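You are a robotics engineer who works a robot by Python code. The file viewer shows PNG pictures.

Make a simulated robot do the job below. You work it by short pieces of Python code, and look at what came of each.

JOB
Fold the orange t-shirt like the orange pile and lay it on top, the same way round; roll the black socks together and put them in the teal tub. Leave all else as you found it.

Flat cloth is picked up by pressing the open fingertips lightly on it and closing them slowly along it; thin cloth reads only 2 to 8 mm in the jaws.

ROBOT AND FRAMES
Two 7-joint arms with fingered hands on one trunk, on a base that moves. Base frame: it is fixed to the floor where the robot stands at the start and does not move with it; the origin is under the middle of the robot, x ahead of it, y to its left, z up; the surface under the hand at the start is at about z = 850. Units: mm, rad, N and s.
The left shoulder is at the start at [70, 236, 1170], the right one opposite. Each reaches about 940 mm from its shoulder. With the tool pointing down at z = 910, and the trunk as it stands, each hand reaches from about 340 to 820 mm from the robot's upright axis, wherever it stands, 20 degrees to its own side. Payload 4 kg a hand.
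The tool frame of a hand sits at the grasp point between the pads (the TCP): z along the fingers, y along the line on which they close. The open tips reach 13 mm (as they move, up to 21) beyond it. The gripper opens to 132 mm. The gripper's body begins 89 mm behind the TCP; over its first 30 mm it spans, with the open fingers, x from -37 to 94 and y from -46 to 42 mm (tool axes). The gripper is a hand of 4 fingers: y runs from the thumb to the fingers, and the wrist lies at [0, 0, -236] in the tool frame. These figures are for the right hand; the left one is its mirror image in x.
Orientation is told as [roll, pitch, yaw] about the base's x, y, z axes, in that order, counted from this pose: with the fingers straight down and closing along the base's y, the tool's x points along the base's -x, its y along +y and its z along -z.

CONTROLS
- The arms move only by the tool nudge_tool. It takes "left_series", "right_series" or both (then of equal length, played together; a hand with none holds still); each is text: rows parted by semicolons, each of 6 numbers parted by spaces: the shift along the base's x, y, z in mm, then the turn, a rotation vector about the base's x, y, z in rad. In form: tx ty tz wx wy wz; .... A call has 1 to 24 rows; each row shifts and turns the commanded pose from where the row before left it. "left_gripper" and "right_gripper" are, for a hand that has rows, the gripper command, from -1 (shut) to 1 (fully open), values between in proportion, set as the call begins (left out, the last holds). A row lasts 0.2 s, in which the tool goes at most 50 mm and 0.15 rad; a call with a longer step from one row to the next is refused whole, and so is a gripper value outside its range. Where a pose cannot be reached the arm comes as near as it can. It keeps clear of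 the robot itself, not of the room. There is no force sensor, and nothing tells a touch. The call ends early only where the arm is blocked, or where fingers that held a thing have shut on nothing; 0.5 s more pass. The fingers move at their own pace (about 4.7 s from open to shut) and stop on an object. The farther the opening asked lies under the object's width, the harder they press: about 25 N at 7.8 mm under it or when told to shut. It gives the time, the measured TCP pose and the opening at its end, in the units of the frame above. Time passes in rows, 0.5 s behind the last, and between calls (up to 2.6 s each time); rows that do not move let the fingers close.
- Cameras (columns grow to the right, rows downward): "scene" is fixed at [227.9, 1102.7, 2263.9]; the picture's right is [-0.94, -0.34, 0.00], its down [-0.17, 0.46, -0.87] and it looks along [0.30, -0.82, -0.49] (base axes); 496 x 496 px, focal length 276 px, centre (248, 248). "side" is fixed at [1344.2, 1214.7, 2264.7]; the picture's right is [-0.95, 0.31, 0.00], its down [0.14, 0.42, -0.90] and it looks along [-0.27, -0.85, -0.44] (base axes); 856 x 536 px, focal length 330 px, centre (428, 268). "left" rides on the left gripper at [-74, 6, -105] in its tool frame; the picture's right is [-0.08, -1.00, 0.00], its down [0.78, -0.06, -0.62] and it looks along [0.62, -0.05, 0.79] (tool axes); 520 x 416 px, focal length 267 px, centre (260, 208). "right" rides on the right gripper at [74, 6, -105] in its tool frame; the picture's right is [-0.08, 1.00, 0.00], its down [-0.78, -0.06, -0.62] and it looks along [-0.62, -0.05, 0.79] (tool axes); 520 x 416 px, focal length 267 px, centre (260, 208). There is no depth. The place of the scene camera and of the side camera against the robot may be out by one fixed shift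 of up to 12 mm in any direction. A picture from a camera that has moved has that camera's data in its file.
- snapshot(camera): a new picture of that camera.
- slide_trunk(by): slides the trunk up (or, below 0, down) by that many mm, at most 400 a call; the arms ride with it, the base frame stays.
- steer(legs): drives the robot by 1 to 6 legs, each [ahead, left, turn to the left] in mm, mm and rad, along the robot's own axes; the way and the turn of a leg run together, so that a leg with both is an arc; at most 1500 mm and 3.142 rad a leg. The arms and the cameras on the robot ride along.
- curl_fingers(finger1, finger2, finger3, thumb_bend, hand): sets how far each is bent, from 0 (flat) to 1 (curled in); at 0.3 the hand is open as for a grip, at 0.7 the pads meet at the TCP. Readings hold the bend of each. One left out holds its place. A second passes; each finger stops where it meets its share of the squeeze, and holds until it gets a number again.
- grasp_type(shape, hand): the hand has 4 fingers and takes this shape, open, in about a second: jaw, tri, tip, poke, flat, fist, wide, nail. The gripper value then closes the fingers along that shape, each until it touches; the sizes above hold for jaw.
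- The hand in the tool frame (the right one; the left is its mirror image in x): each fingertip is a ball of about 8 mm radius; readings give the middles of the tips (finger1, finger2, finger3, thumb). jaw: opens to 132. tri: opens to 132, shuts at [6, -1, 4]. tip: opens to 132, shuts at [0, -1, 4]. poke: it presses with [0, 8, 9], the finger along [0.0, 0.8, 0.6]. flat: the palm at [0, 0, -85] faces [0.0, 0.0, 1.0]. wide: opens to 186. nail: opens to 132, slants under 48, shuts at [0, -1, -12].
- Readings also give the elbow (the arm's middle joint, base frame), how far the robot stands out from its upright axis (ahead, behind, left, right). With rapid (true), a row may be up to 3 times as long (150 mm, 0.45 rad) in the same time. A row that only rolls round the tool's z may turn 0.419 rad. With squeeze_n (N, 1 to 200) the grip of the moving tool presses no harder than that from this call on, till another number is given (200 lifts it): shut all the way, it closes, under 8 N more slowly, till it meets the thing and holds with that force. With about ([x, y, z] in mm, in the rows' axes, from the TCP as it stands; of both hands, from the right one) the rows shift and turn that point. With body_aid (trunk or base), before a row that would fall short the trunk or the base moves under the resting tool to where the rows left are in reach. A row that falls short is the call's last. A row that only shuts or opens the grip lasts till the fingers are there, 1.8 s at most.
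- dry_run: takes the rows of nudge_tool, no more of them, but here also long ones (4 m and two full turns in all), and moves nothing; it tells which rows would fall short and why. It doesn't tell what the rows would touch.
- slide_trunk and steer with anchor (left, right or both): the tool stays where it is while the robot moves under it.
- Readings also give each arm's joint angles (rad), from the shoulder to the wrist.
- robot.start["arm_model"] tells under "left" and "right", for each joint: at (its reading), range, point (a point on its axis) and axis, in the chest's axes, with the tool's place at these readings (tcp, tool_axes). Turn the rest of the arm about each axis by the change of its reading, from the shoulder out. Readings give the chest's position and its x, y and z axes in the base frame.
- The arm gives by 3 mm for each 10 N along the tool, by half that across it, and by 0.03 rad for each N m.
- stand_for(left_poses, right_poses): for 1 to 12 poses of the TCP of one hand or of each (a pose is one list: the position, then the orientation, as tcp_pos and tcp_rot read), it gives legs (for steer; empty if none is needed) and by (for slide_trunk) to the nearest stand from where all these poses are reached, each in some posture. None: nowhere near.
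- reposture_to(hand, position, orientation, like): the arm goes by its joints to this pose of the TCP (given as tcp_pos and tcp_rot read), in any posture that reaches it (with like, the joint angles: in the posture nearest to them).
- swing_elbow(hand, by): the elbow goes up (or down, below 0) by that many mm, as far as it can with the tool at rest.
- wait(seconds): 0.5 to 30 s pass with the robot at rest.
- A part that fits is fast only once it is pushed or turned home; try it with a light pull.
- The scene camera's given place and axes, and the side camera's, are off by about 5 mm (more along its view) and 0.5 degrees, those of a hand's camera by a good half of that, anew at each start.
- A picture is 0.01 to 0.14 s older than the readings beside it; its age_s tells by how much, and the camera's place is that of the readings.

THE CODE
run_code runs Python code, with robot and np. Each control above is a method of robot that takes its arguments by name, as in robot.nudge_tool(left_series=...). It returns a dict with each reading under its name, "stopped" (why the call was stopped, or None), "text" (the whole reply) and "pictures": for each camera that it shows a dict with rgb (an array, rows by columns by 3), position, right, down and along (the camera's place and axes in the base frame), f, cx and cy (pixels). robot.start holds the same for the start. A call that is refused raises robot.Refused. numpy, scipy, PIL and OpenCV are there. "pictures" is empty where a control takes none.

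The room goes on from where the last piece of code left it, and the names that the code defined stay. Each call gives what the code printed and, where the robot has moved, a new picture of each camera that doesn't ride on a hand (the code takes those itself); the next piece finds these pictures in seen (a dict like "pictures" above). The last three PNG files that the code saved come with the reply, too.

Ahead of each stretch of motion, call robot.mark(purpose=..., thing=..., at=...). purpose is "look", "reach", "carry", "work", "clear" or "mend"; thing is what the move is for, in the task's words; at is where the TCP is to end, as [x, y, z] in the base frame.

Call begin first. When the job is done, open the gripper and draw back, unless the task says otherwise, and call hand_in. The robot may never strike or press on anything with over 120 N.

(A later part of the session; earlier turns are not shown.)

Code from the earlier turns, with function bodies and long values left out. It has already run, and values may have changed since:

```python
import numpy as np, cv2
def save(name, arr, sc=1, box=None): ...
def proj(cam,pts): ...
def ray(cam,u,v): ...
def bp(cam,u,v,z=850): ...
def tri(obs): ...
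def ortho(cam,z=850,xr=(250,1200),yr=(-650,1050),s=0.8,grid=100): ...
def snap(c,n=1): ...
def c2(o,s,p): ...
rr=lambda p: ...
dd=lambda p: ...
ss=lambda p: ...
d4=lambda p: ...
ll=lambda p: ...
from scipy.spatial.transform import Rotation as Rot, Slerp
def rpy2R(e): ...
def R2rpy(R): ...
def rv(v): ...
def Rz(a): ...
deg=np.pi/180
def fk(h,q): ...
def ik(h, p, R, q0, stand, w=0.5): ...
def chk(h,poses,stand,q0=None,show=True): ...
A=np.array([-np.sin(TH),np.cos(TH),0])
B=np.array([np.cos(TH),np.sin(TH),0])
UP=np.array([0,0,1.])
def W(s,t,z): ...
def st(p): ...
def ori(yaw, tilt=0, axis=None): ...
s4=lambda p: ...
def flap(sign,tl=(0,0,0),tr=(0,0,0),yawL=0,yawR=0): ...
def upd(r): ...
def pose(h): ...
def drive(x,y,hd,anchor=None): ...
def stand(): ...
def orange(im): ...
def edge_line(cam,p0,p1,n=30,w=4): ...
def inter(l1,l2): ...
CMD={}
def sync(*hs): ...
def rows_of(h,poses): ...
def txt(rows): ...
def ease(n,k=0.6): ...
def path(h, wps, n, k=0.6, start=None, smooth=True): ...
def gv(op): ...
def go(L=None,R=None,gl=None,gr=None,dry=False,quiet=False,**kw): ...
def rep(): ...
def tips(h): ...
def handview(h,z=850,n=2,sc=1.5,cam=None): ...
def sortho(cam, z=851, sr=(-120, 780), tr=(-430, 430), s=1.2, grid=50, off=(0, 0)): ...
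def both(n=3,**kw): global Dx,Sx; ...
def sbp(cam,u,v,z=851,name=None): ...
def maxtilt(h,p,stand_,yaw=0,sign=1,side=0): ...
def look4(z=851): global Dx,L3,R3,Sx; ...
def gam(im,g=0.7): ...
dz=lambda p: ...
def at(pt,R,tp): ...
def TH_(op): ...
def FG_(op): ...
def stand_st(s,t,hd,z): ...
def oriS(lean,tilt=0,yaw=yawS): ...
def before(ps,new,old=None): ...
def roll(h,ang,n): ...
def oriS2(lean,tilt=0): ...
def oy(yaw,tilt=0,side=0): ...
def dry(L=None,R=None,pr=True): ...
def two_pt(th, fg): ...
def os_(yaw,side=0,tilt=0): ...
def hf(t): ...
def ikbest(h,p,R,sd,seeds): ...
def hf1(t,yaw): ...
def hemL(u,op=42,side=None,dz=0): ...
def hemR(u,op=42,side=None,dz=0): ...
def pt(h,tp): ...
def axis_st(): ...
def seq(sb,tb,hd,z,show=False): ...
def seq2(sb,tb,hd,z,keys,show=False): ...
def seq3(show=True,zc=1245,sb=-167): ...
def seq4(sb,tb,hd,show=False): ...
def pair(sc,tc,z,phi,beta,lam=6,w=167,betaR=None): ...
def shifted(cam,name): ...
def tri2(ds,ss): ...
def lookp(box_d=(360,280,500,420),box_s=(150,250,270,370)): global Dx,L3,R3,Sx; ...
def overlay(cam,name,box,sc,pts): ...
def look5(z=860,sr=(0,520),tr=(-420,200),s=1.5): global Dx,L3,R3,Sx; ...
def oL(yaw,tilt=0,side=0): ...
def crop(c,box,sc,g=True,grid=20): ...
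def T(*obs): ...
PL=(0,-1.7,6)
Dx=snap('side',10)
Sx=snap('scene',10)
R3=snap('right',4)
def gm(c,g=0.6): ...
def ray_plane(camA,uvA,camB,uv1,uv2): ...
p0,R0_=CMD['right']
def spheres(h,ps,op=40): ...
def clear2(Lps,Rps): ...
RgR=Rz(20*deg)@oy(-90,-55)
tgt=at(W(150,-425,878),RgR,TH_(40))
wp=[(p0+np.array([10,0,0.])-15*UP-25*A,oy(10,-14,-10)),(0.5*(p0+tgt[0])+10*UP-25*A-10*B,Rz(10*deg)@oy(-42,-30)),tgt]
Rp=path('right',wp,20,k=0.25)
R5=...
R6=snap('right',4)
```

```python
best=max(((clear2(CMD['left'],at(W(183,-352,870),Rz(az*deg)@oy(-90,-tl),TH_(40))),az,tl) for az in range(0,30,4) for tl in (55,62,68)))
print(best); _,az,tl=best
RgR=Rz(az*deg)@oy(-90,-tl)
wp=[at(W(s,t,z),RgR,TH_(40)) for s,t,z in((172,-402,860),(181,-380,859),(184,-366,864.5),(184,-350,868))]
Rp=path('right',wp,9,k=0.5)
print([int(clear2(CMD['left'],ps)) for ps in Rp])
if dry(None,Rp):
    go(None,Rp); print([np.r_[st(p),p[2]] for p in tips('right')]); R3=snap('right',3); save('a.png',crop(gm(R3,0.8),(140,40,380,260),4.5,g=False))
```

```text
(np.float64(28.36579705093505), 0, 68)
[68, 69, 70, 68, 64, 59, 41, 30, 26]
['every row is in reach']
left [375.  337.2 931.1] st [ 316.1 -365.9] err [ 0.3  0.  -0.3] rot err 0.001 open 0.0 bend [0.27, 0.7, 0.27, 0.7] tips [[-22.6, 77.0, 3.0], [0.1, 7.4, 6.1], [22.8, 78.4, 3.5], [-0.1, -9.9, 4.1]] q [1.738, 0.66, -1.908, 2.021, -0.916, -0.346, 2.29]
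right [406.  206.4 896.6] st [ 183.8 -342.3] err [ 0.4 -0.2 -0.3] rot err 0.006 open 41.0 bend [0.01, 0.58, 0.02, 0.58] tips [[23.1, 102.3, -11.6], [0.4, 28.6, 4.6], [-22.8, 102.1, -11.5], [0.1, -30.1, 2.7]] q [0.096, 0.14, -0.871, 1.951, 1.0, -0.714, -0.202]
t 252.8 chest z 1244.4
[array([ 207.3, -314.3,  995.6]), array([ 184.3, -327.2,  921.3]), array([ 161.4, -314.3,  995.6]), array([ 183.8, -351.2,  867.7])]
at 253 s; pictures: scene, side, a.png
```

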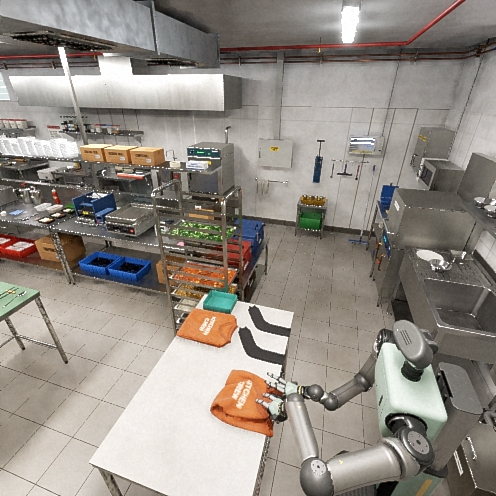

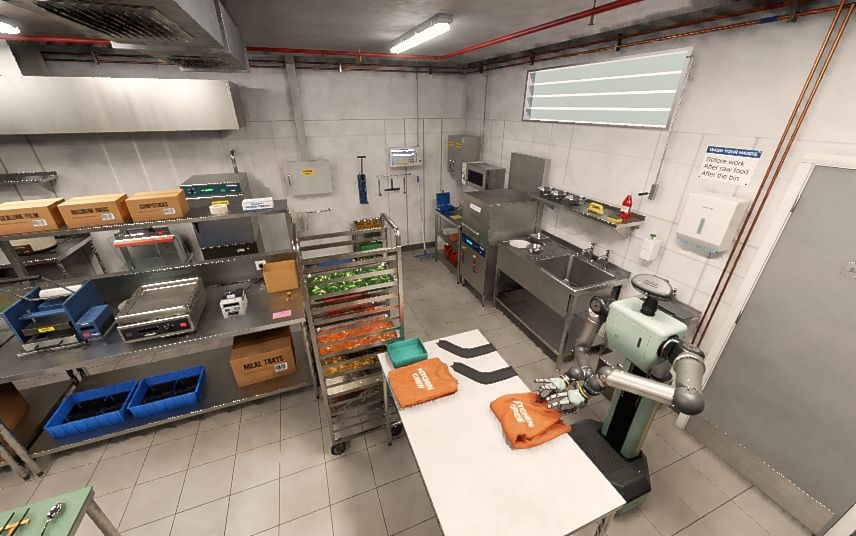

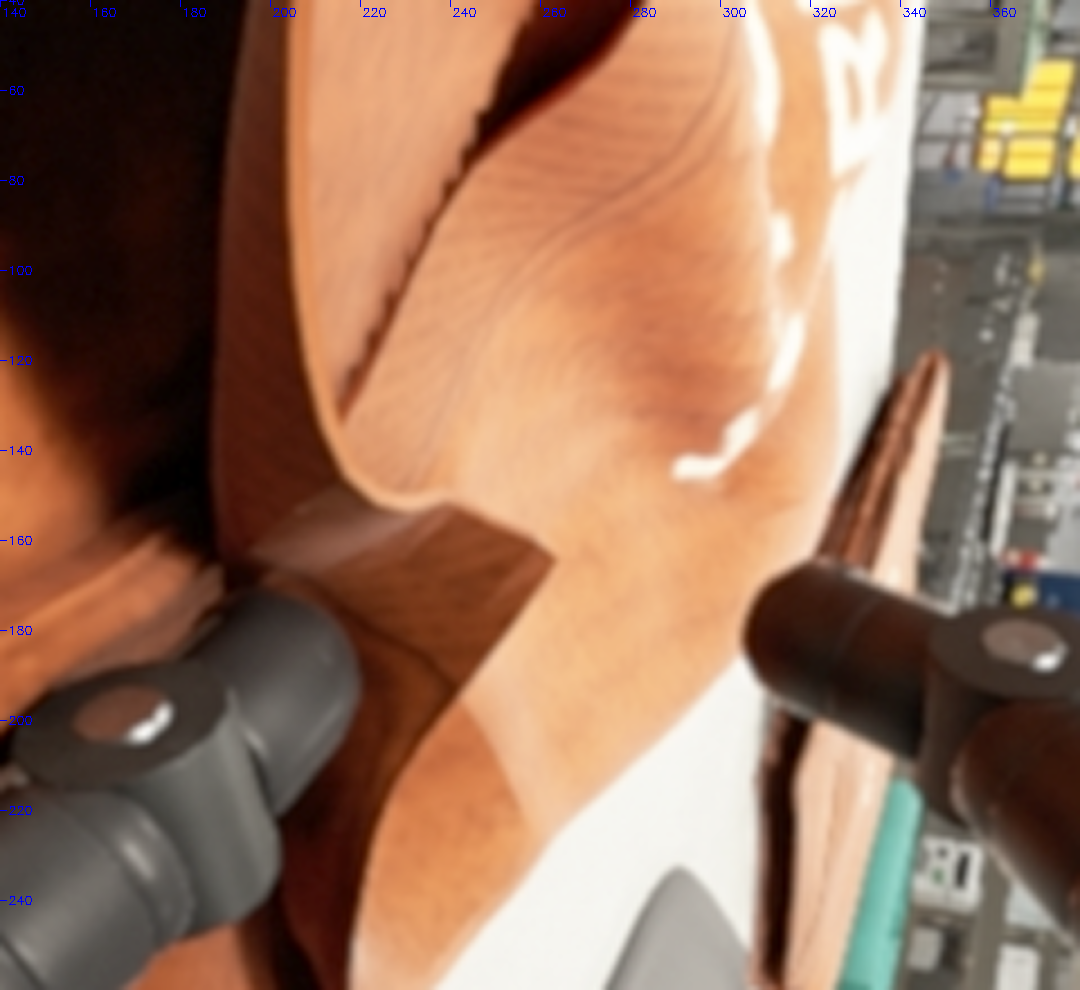

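```python
thR=W(181,-350,870)
for tl in (32,38,44):
    print(tl,[(az,int(min(clear2(CMD['left'],at(thR,Rz(az*deg)@oy(-90,-tl),TH_(o))) for o in (40,5)))) for az in (0,10,20,30)])
for tl in (32,38,44):
    print(tl,[(sd_,az,int(min(clear2(CMD['left'],at(thR,Rz(az*deg)@oy(-90,-tl,sd_),TH_(o))) for o in (40,5)))) for az in (0,10,20) for sd_ in (-10,-18)])
```

```text
32 [(0, 14), (10, 26), (20, 16), (30, 8)]
38 [(0, 24), (10, 22), (20, 15), (30, 10)]
44 [(0, 29), (10, 22), (20, 18), (30, 10)]
32 [(-10, 0, 25), (-18, 0, 39), (-10, 10, 32), (-18, 10, 39), (-10, 20, 23), (-18, 20, 29)]
38 [(-10, 0, 31), (-18, 0, 37), (-10, 10, 30), (-18, 10, 37), (-10, 20, 22), (-18, 20, 29)]
44 [(-10, 0, 28), (-18, 0, 35), (-10, 10, 31), (-18, 10, 35), (-10, 20, 22), (-18, 20, 22)]
at 253 s; pictures: none, as the robot has not moved
```

```python
Rn=Rz(8*deg)@oy(-90,-34,-6)
Rs=Slerp([0,1],Rot.from_matrix([CMD['right'][1],Rn]))
t0=W(184,-350,868)
Rp=[at(t0+(thR-t0)*u,Rs(u).as_matrix(),TH_(40)) for u in ease(6,0.4)]
if dry(None,Rp):
    go(None,Rp); R3=snap('right',3); a=crop(gm(R3,0.8),(140,60,360,260),4,g=False)
    save('a.png',a)
```

```text
['every row is in reach']
left [375.3 337.3 930.9] st [ 316.2 -365.6] err [ 0.6  0.1 -0.5] rot err 0.001 open 0.0 bend [0.27, 0.7, 0.27, 0.7] tips [[-22.6, 77.0, 3.0], [0.1, 7.4, 6.1], [22.8, 78.4, 3.5], [-0.1, -9.9, 4.1]] q [1.738, 0.66, -1.908, 2.021, -0.918, -0.346, 2.292]
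right [420.4 206.8 889.4] st [ 183.4 -327.9] err [ 0.1 -0.3 -0.4] rot err 0.007 open 40.8 bend [0.01, 0.58, 0.02, 0.58] tips [[23.1, 102.3, -11.6], [0.4, 28.6, 4.6], [-22.8, 102.1, -11.5], [0.1, -30.1, 2.7]] q [0.281, -0.028, -0.496, 1.897, 0.658, -1.567, -0.312]
t 254.7 chest z 1244.5
at 255 s; pictures: scene, side, a.png
```

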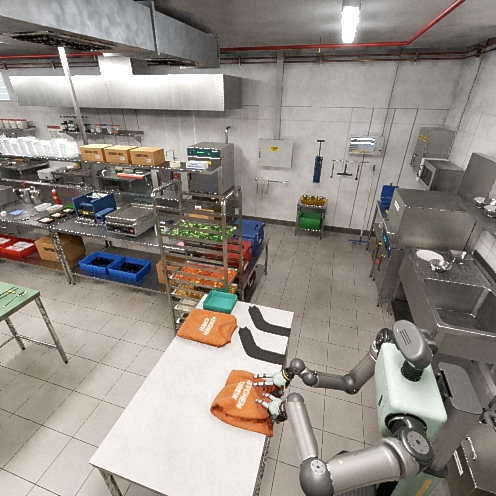

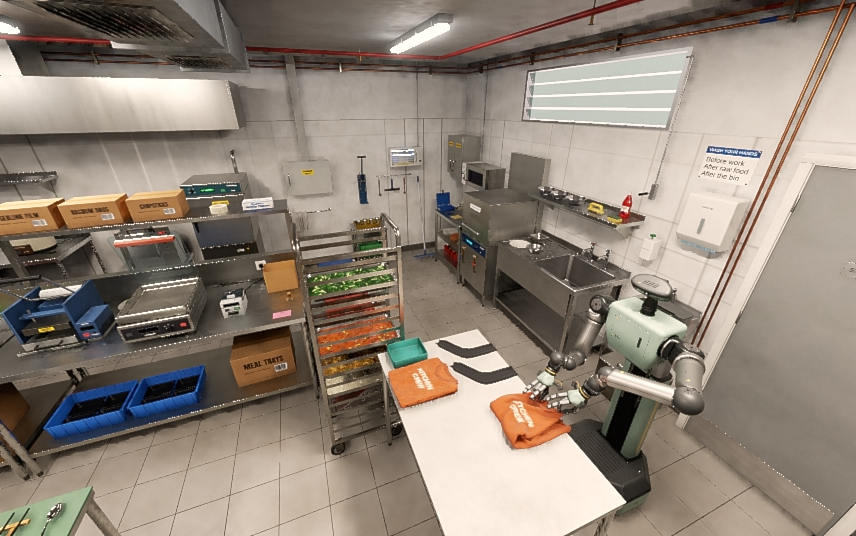

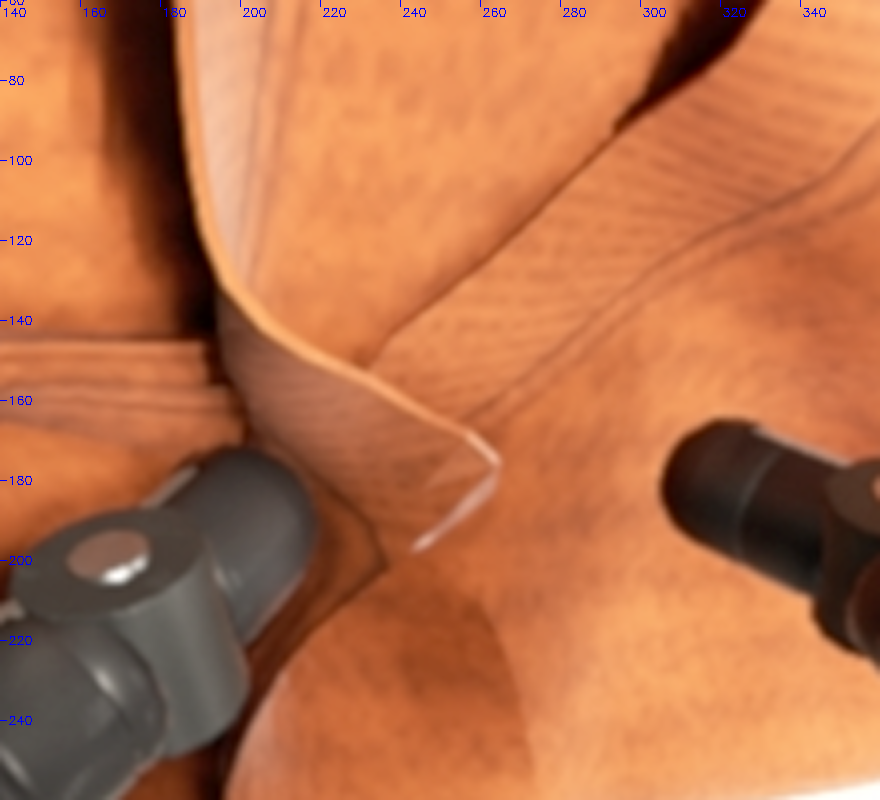

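```python
R8=R3
# camera of the previous pose (tilt 68), rebuilt from the tool pose
def cam_at(h,ps,ref,refpose):
    p,R=ps; p0_,R0=refpose; M=R@R0.T; c=dict(ref)
    c['position']=p+M@(np.array(ref['position'])-p0_)
    for k in('right','down','along'): c[k]=M@np.array(ref[k])
    return c
R7=cam_at('right',at(W(183.8,-351.2,867.7),RgR,TH_(41)),R8,pose('right'))
print('tip',T((R7,263,164),(R8,264,176)),'seam',T((R7,245,193),(R8,236,201)),'front rib end',T((R7,216,134),(R8,231,151)))
for tl in (6,12):
    print(tl,[(sd_,az,int(min(clear2(CMD['left'],at(W(180,-350,866),Rz(az*deg)@oy(-90,-tl,sd_),TH_(o))) for o in (40,5)))) for az in (0,10,20) for sd_ in (-6,-12,-18)])
```

```text
tip (array([ 193.4, -329.5,  894.1]), array([1.2, 1.2])) seam (array([ 180.7, -339.8,  887.2]), array([0.7, 0.7])) front rib end (array([ 203.4, -332.3,  870.9]), array([3.3, 3.3]))
6 [(-6, 0, -10), (-12, 0, -1), (-18, 0, 9), (-6, 10, -4), (-12, 10, 2), (-18, 10, 10), (-6, 20, 2), (-12, 20, 9), (-18, 20, 13)]
12 [(-6, 0, -1), (-12, 0, 7), (-18, 0, 17), (-6, 10, 4), (-12, 10, 12), (-18, 10, 21), (-6, 20, 8), (-12, 20, 15), (-18, 20, 25)]
at 255 s; pictures: none, as the robot has not moved
```

```python
Rn2=Rz(10*deg)@oy(-90,-18,-14); thR2=W(183,-350,868)
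print(clear2(CMD['left'],at(thR2,Rn2,TH_(40))),clear2(CMD['left'],at(thR2,Rn2,TH_(2))))
Rs=Slerp([0,1],Rot.from_matrix([CMD['right'][1],Rn2]))
Rp=[]
for k in range(1,10):
    u=min(1,k/3); o=max(40.8-5.6*k,2)
    Rp.append(at(thR+(thR2-thR)*u,Rs(u).as_matrix(),TH_(o)))
if dry(None,Rp):
    go(None,Rp,None,0,squeeze_n=15); R3=snap('right',3); save('a.png',crop(gm(R3,0.8),(140,60,360,260),4,g=False))
```

```text
18.590600758511314 31.319416657332198
['every row is in reach']
left [375.  337.3 931.1] st [ 316.2 -365.9] err [ 0.3  0.1 -0.3] rot err 0.001 open 0.0 bend [0.27, 0.7, 0.27, 0.7] tips [[-22.6, 77.0, 3.0], [0.1, 7.4, 6.1], [22.8, 78.4, 3.5], [-0.1, -9.9, 4.1]] q [1.738, 0.66, -1.908, 2.023, -0.918, -0.346, 2.292]
right [407.5 206.1 874.3] st [ 183.4 -340.8] err [ 0.4 -0.1 -0.6] rot err 0.005 open 0.0 bend [0.01, 0.69, 0.01, 0.7] tips [[23.1, 102.3, -11.6], [0.3, 6.1, 7.5], [-22.8, 102.1, -11.5], [0.4, -10.3, 5.9]] q [0.363, -0.162, -0.279, 1.751, 0.583, -1.843, -0.447]
t 257.2 chest z 1244.5
at 257 s; pictures: scene, side, a.png
```

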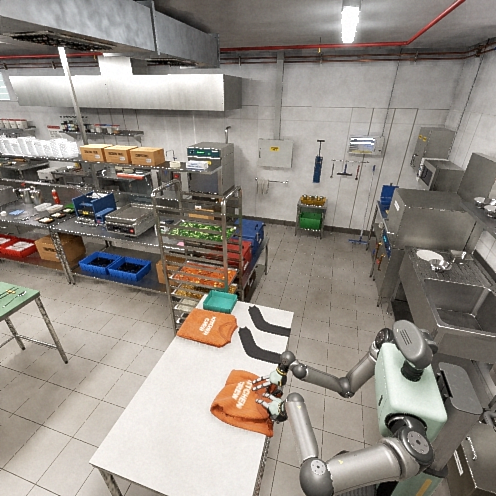

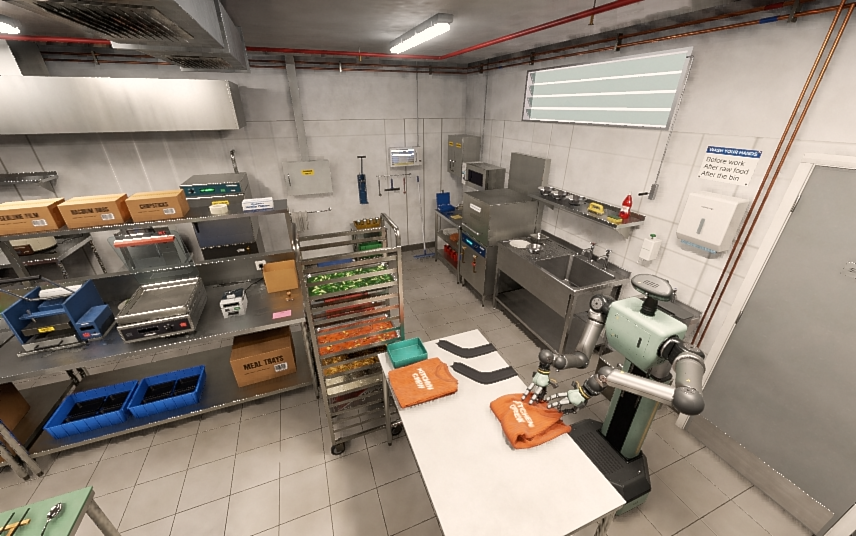

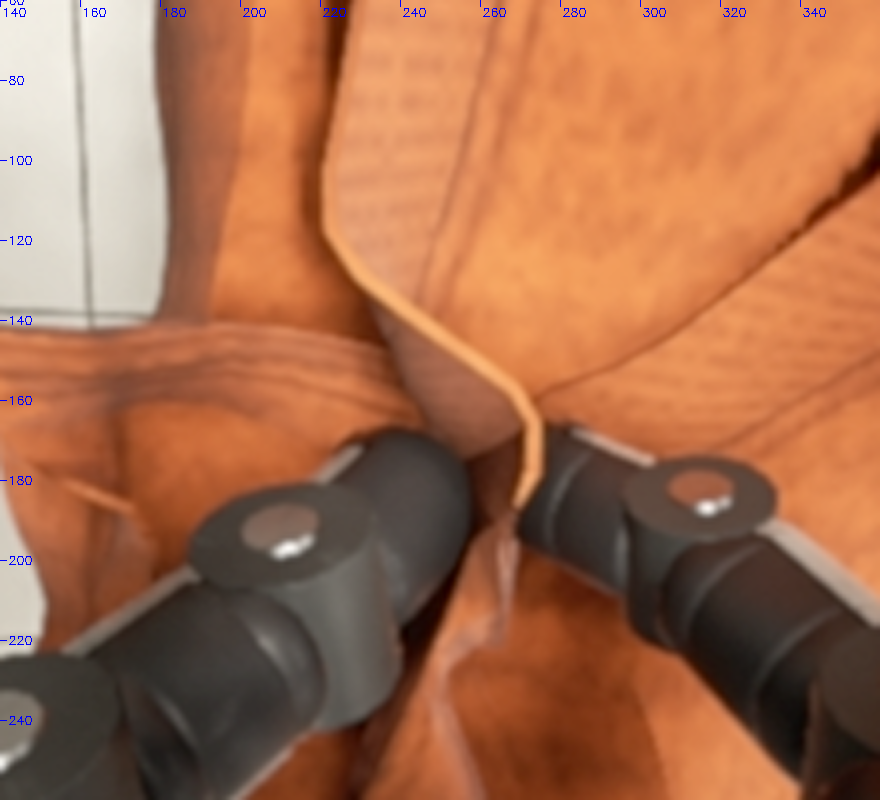

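```python
PR=(0,-2,6.5); print(pt('right',PR),pt('left',PL))
robot.mark(purpose='mend',thing='orange t-shirt (lay the print half straight)',at=[float(v) for v in W(166,-400,885)])
def LR(sc,tl_,tr_,zl,zr,tilt,azl=-14,azr=10,w=155,sd_=6):
    return at(W(sc+w/2,tl_,zl),Rz(azl*deg)@oy(-90,-tilt,sd_),PL),at(W(sc-w/2,tr_,zr),Rz(azr*deg)@oy(-90,-tilt,-sd_),PR)
k1=LR(248,-362,-346,960,935,30,-24,10,146); k2=LR(246,-352,-340,1040,1032,36)
Lp=path('left',[k1[0],k2[0]],10); Rp=path('right',[k1[1],k2[1]],10)
print([int(clear2(a,b)) for a,b in zip(Lp,Rp)])
if dry(Lp,Rp):
    go(Lp,Rp); print(pt('right',PR),pt('left',PL)); look5(z=870)
    save('c.png',np.hstack([crop(Dx,(485,370,585,460),9,g=False),crop(Sx,(205,345,295,435),9,g=False)]))
```

```text
[ 184.9 -341.   867.7] [ 315.4 -364.6  925.1]
[36, 41, 37, 33, 28, 25, 22, 20, 19, 18]
['every row is in reach']
left [ 386.5  346.9 1045.5] st [ 325.2 -353.9] err [-0.   0.5 -0.3] rot err 0.001 open 0.0 bend [0.27, 0.7, 0.27, 0.7] tips [[-22.6, 77.0, 3.0], [0.1, 7.1, 7.3], [22.8, 78.4, 3.5], [-0.4, -8.9, 4.4]] q [1.915, 0.703, -1.775, 2.121, -1.1, -0.302, 2.683]
right [ 407.5  190.  1037.8] st [ 167.3 -341.7] err [ 0.3 -0.1 -0.6] rot err 0.006 open 0.0 bend [0.26, 0.7, 0.26, 0.7] tips [[23.5, 77.7, 4.3], [0.5, 7.2, 6.6], [-23.2, 77.8, 4.2], [-0.2, -9.9, 5.3]] q [0.541, 0.073, -0.511, 2.1, 0.579, -1.962, -0.159]
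t 259.6 chest z 1243.8
[ 168.4 -339.7 1031.4] [ 324.  -352.  1039.7]
at 260 s; pictures: scene, side, a.png, b.png, c.png
```

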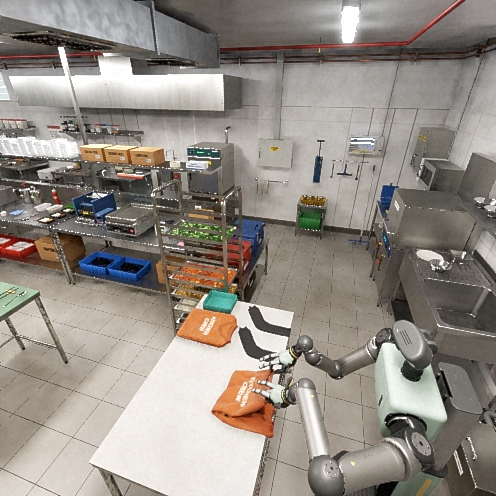

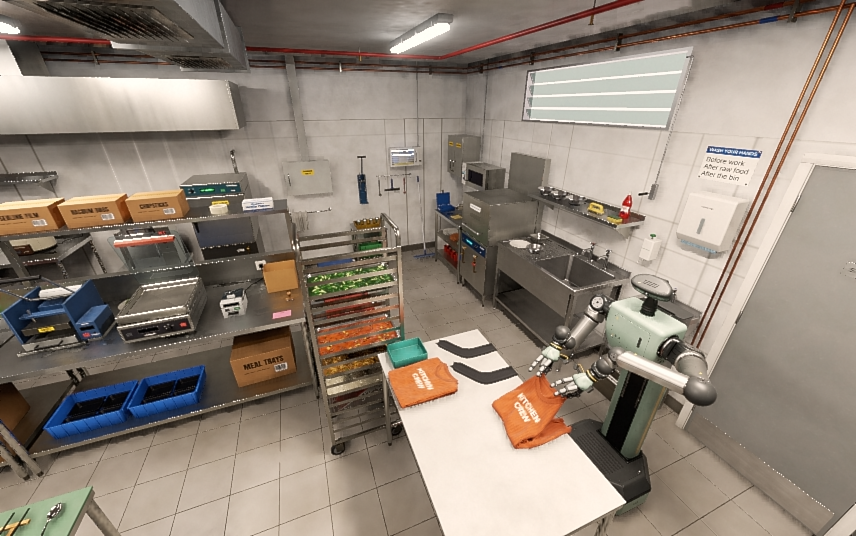

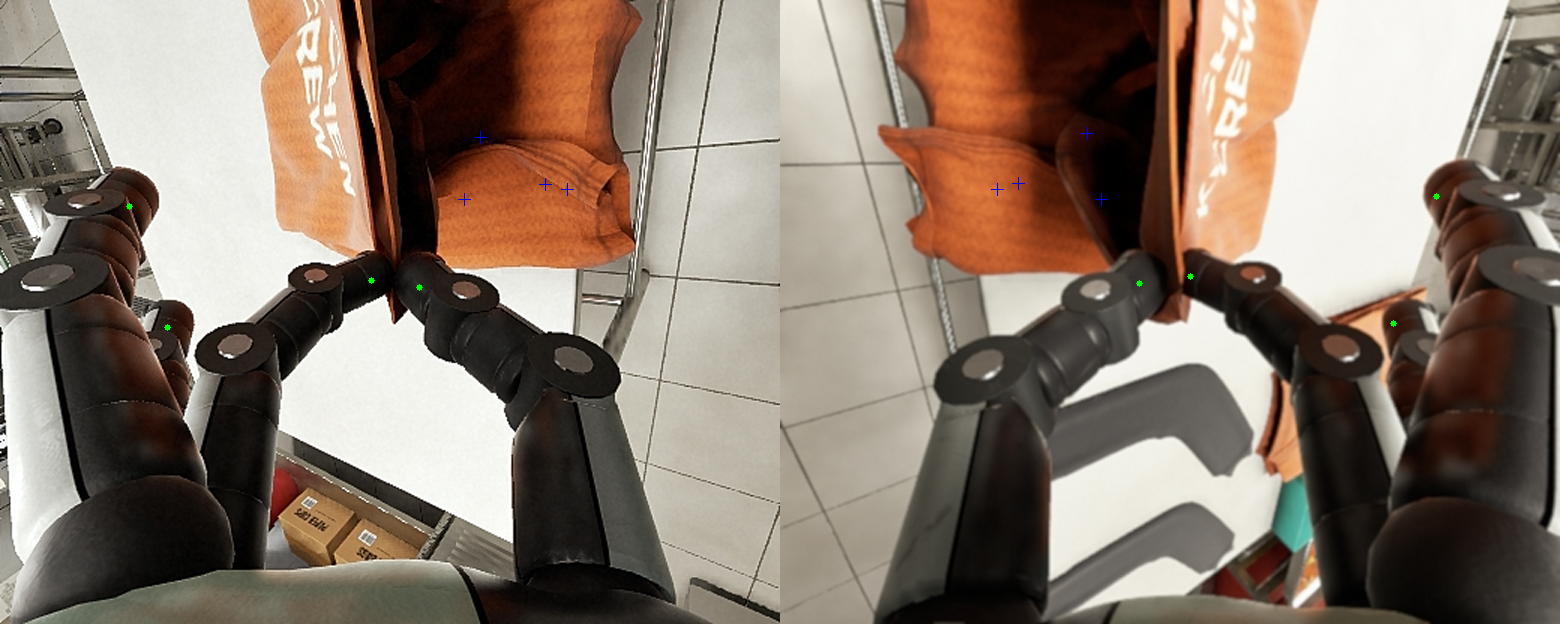

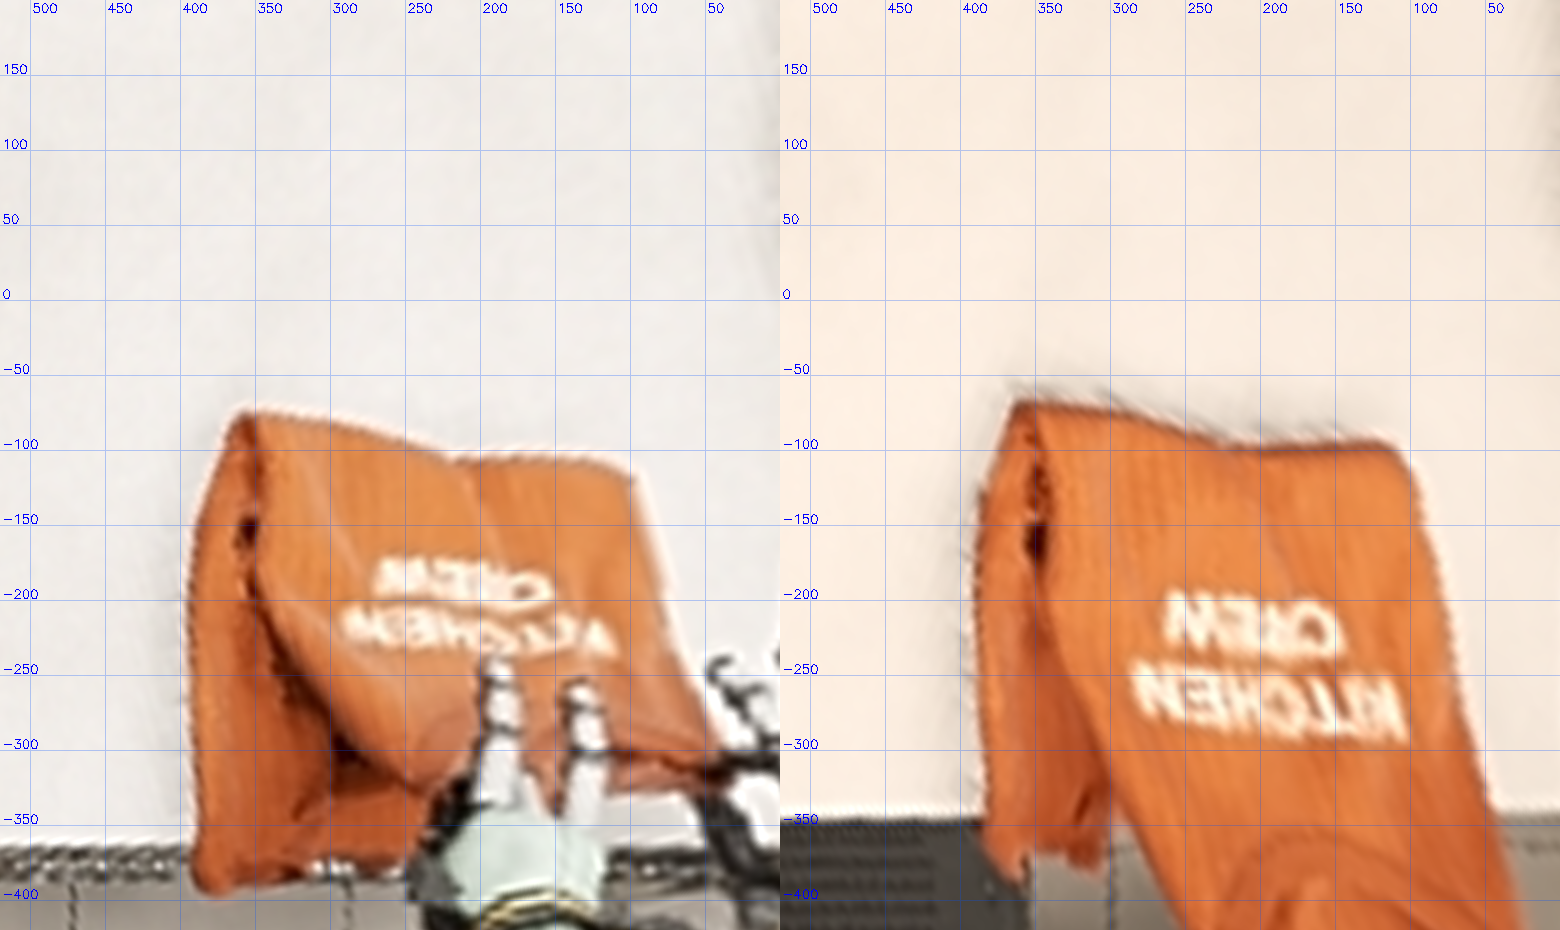

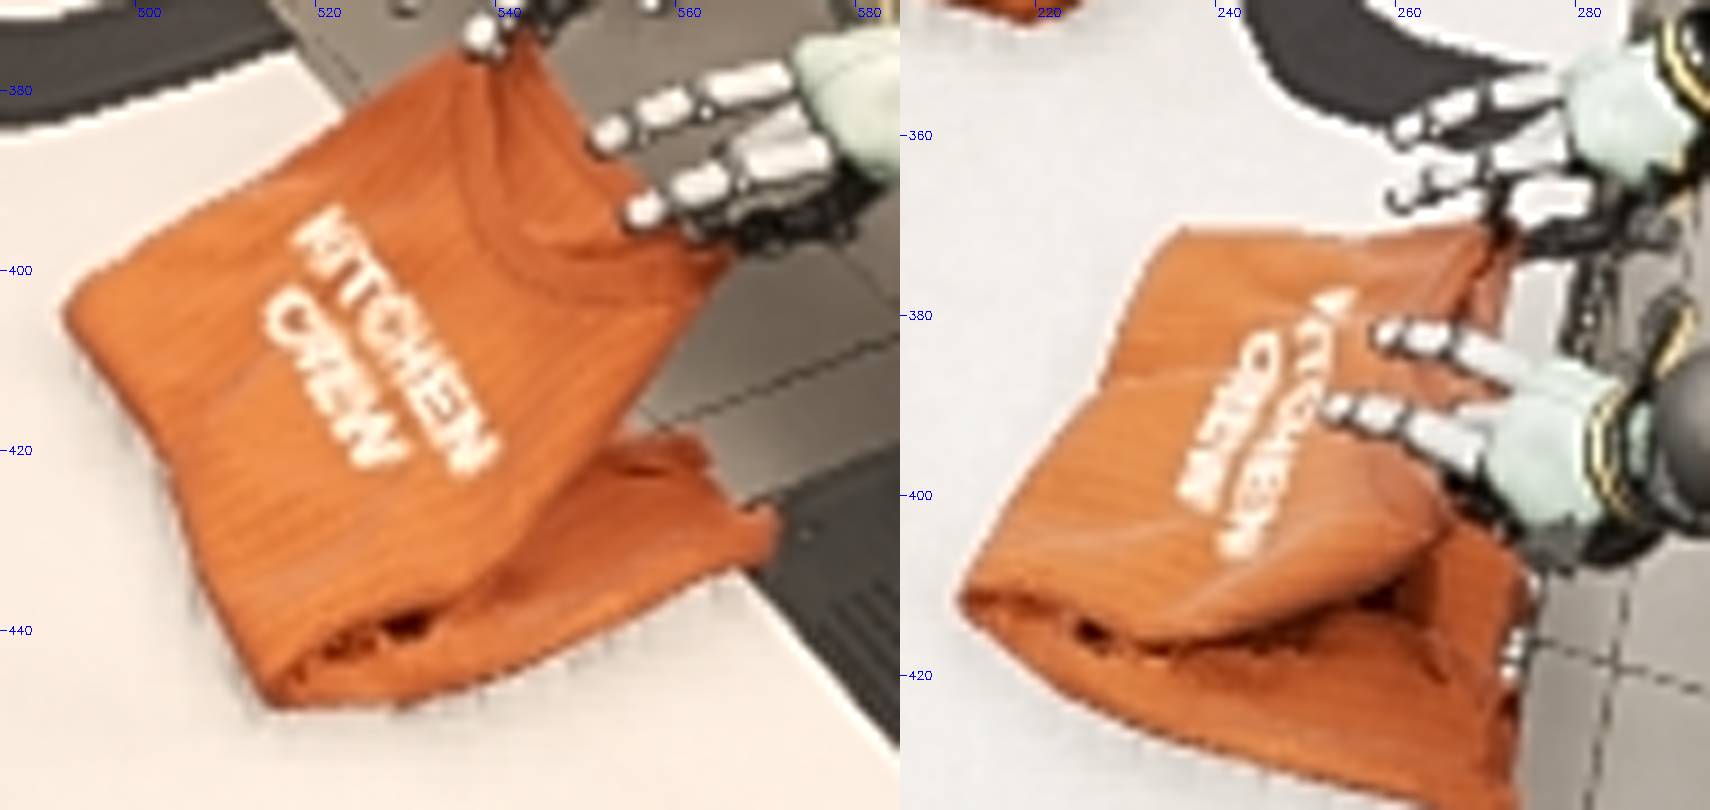

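```python
L3=snap('left',12); R3=snap('right',12)
save('a.png',np.hstack([crop(gm(L3,0.42),(200,0,400,230),4.4,g=False),crop(gm(R3,0.42),(110,0,310,230),4.4,g=False)]))
print([np.r_[st(c['position']),c['position'][2]] for c in (L3,R3)])
```

```text
[array([ 277.9, -427.9, 1140.5]), array([ 218. , -412.2, 1132.1])]
at 263 s; pictures: a.png
```

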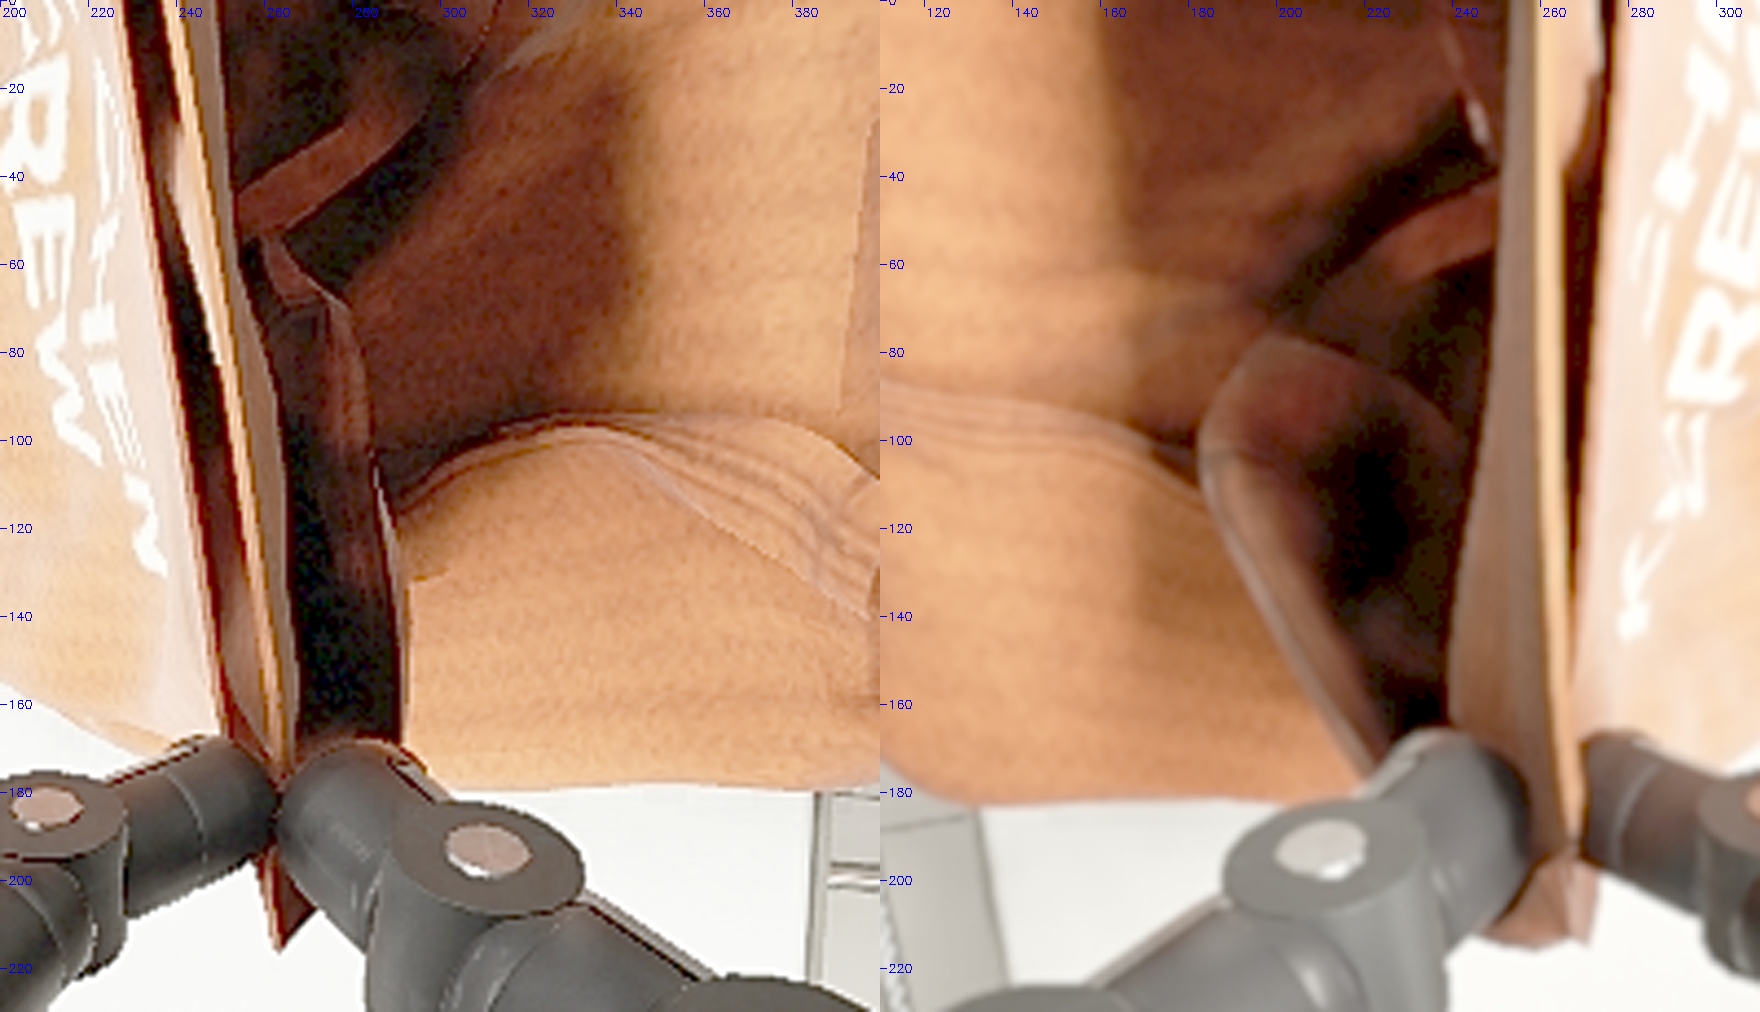

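```python
ks=[LR(247,-382,-370,985,978,42),LR(248,-402,-390,925,920,48),LR(249,-412,-400,876,873,52)]
Lp=path('left',[k[0] for k in ks],13,k=0.7); Rp=path('right',[k[1] for k in ks],13,k=0.7)
print([int(clear2(a,b)) for a,b in zip(Lp,Rp)])
if dry(Lp,Rp):
    go(Lp,Rp); print(pt('right',PR),pt('left',PL)); look5(z=870,tr=(-480,100))
    save('c.png',np.hstack([crop(Dx,(485,370,585,460),9,g=False),crop(Sx,(205,345,295,435),9,g=False)]))
```

```text
[18, 19, 20, 21, 22, 23, 24, 25, 26, 26, 27, 27, 28]
['every row is in reach']
left [325.5 346.8 880.5] st [ 328.5 -414.8] err [ 0.6  0.5 -0.5] rot err 0.007 open 0.0 bend [0.27, 0.7, 0.27, 0.7] tips [[-22.6, 77.0, 3.0], [1.0, 7.4, 5.4], [22.8, 78.4, 3.5], [-0.4, -8.9, 4.4]] q [1.449, 0.833, -2.18, 2.267, 0.051, -1.035, 1.78]
right [346.2 189.2 878.2] st [ 170.  -402.9] err [ 0.8 -0.2 -0.4] rot err 0.003 open 0.0 bend [0.26, 0.7, 0.26, 0.7] tips [[23.5, 77.7, 4.3], [0.5, 7.2, 6.6], [-23.2, 77.8, 4.2], [0.3, -9.9, 4.3]] q [-0.223, -0.051, -0.368, 2.213, 0.243, -1.087, -0.211]
t 268.7 chest z 1244.2
[ 171.3 -399.2  872.6] [ 327.  -411.4  875.5]
at 269 s; pictures: scene, side, a.png, b.png, c.png
```

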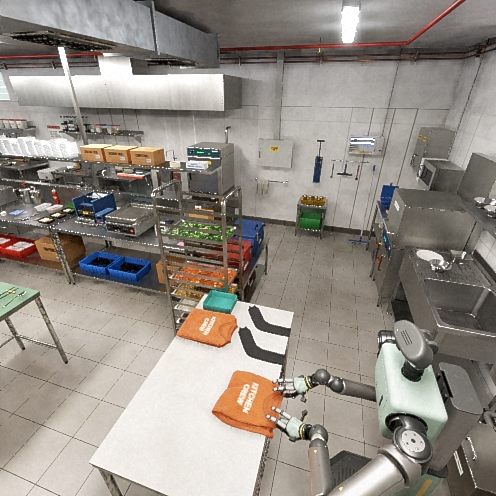

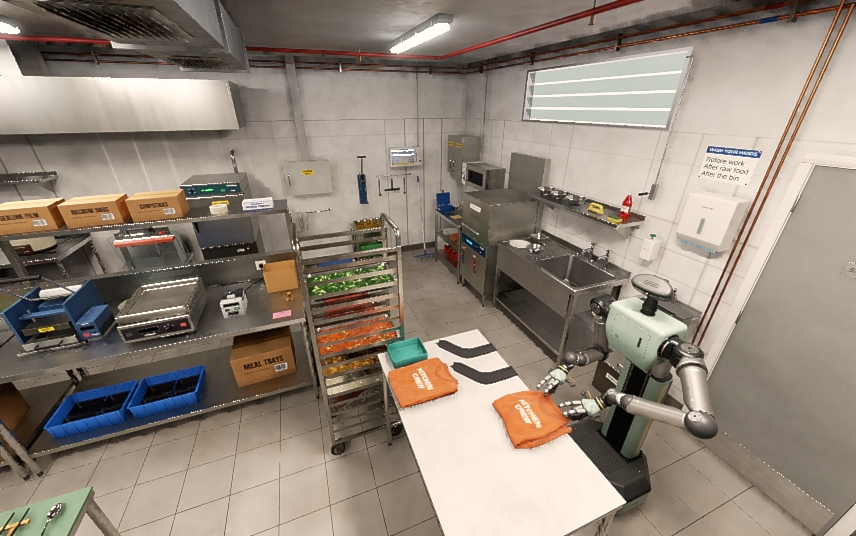

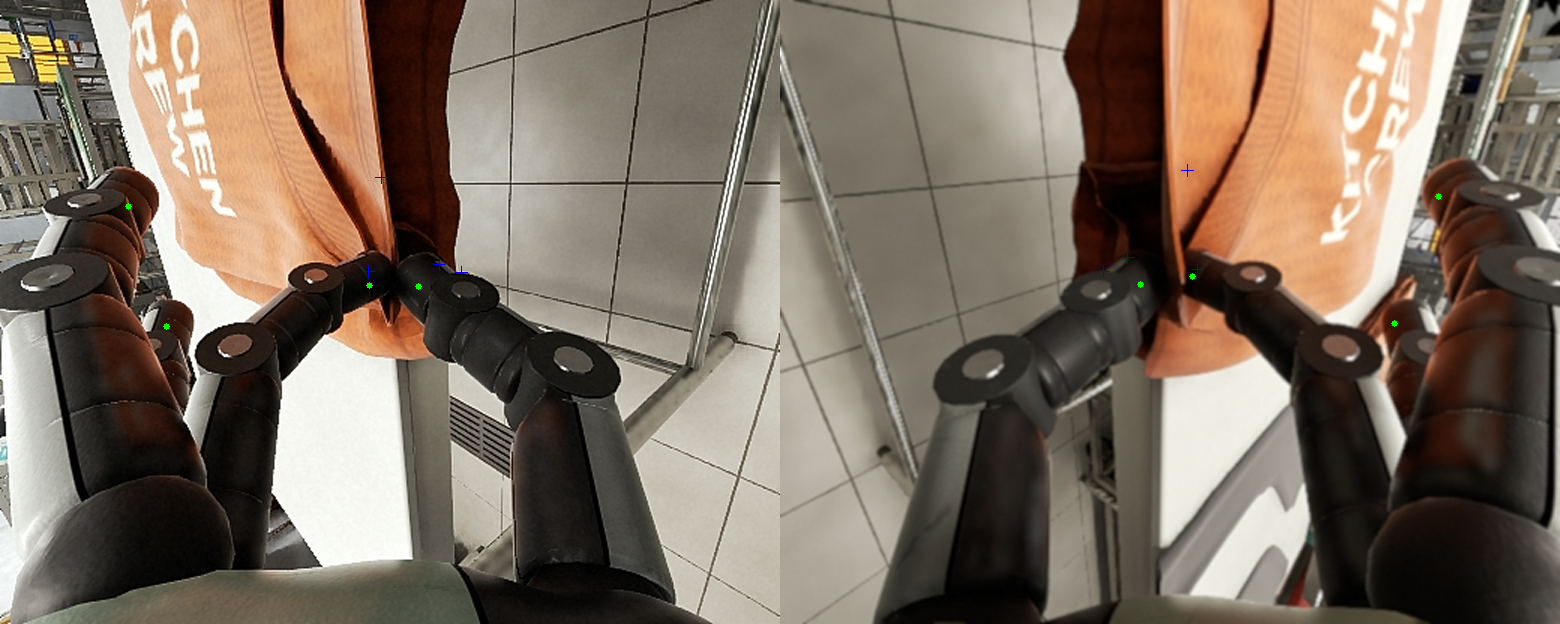

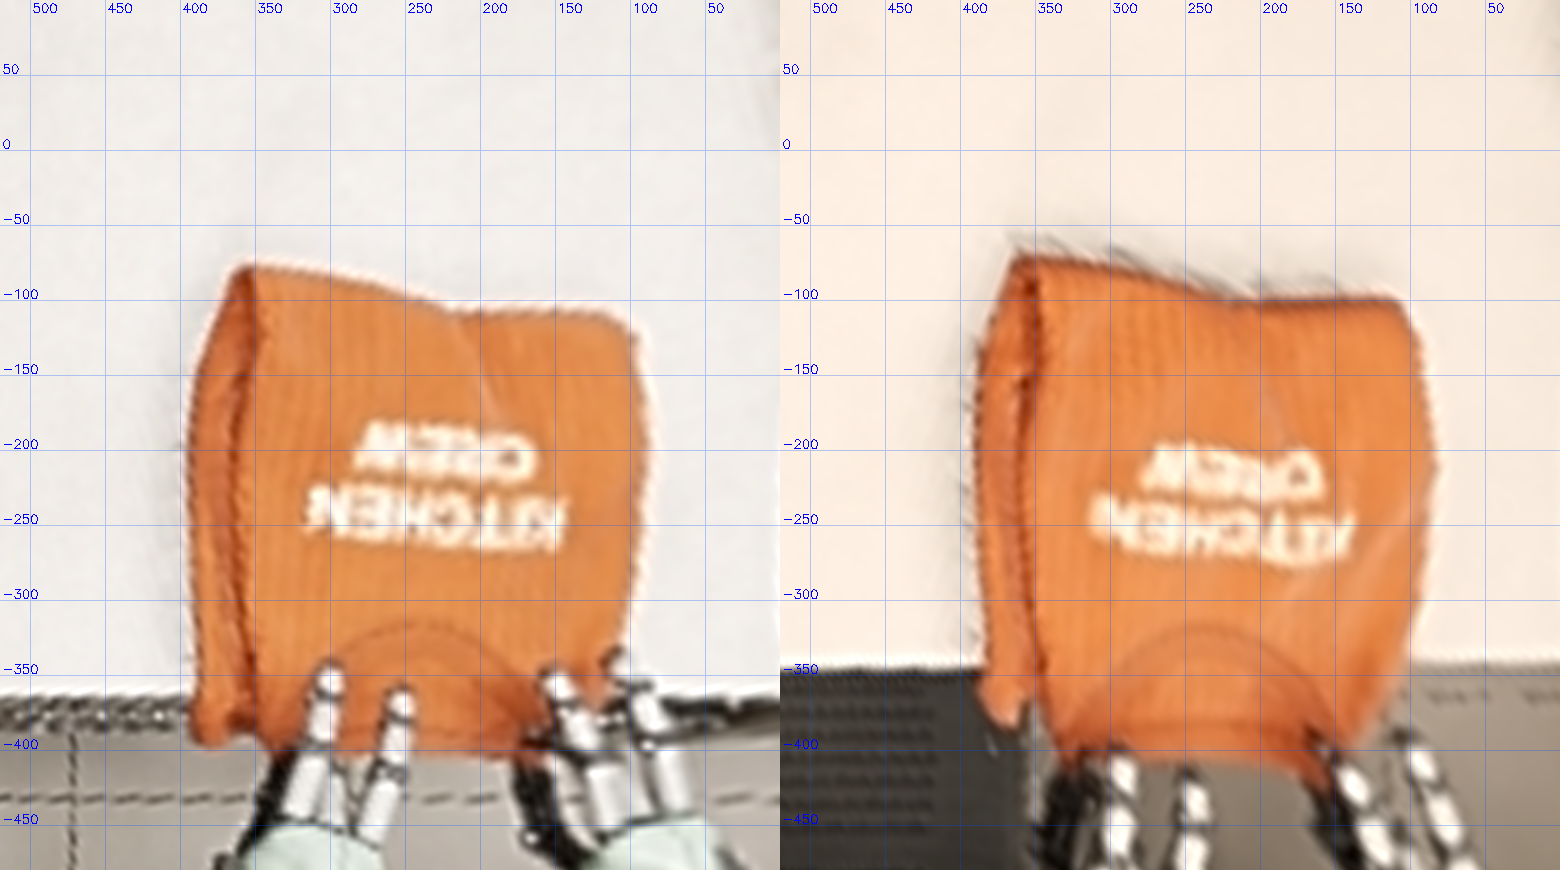

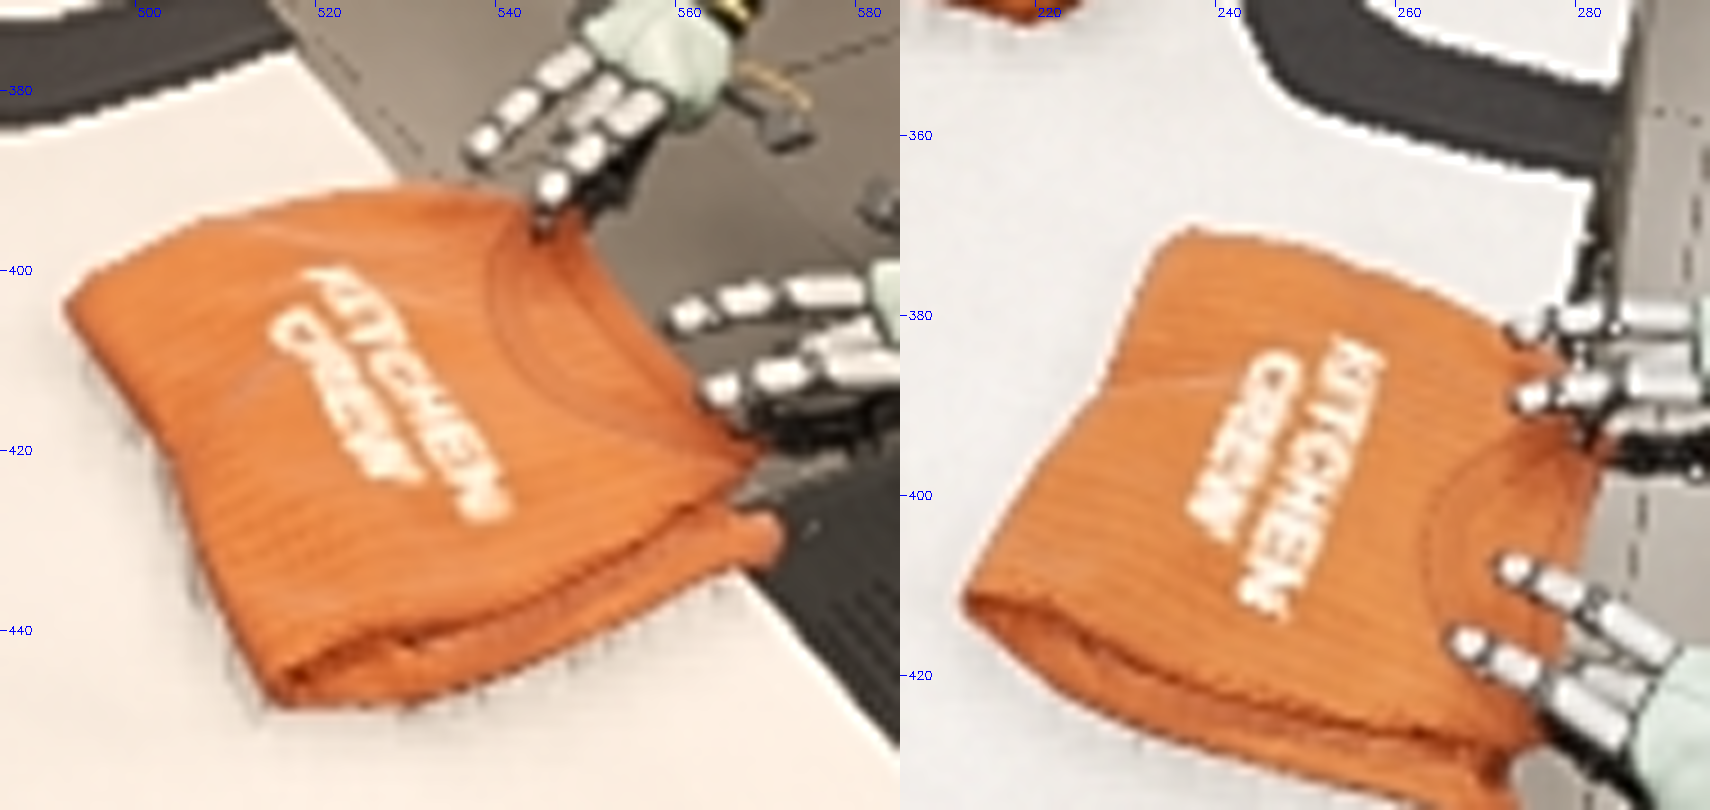

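```python
L3=snap('left',8); R3=snap('right',8)
save('a.png',np.hstack([crop(gm(L3,0.45),(200,0,340,260),4.4,g=False),crop(gm(R3,0.45),(160,0,300,260),4.4,g=False)]))
print([np.r_[st(c['position']),c['position'][2]] for c in (L3,R3)])
for z in (815,830,845): print(z,'L hem',sbp(L3,305,130,z),sbp(L3,301,45,z),sbp(L3,309,5,z),'R hem',sbp(R3,190,40,z),sbp(R3,200,100,z),sbp(R3,196,150,z))
print('table edge',sbp(L3,266,260,850),sbp(L3,277,370,850),sbp(R3,256,260,850),sbp(R3,252,380,850))
```

```text
[array([ 286.8, -511.9,  955.3]), array([ 216.6, -497.3,  951.5])]
815 L hem [ 305.2 -383.1] [ 254.6 -380.5] [ 235.9 -387.1] R hem [ 238.5 -388.8] [ 208.2 -384.2] [ 178.9 -389.7]
830 L hem [ 303.3 -396.9] [ 258.  -394.5] [ 241.3 -400.5] R hem [ 236.1 -400.8] [ 209.1 -396.7] [ 183.  -401.5]
845 L hem [ 301.3 -410.7] [ 261.5 -408.6] [ 246.8 -413.8] R hem [ 233.7 -412.7] [ 210.1 -409.1] [ 187.2 -413.3]
table edge [ 395.9 -374.8] [ 508.  -379.1] [ 100.3 -369. ] [ -37.  -369.2]
at 272 s; pictures: a.png
```

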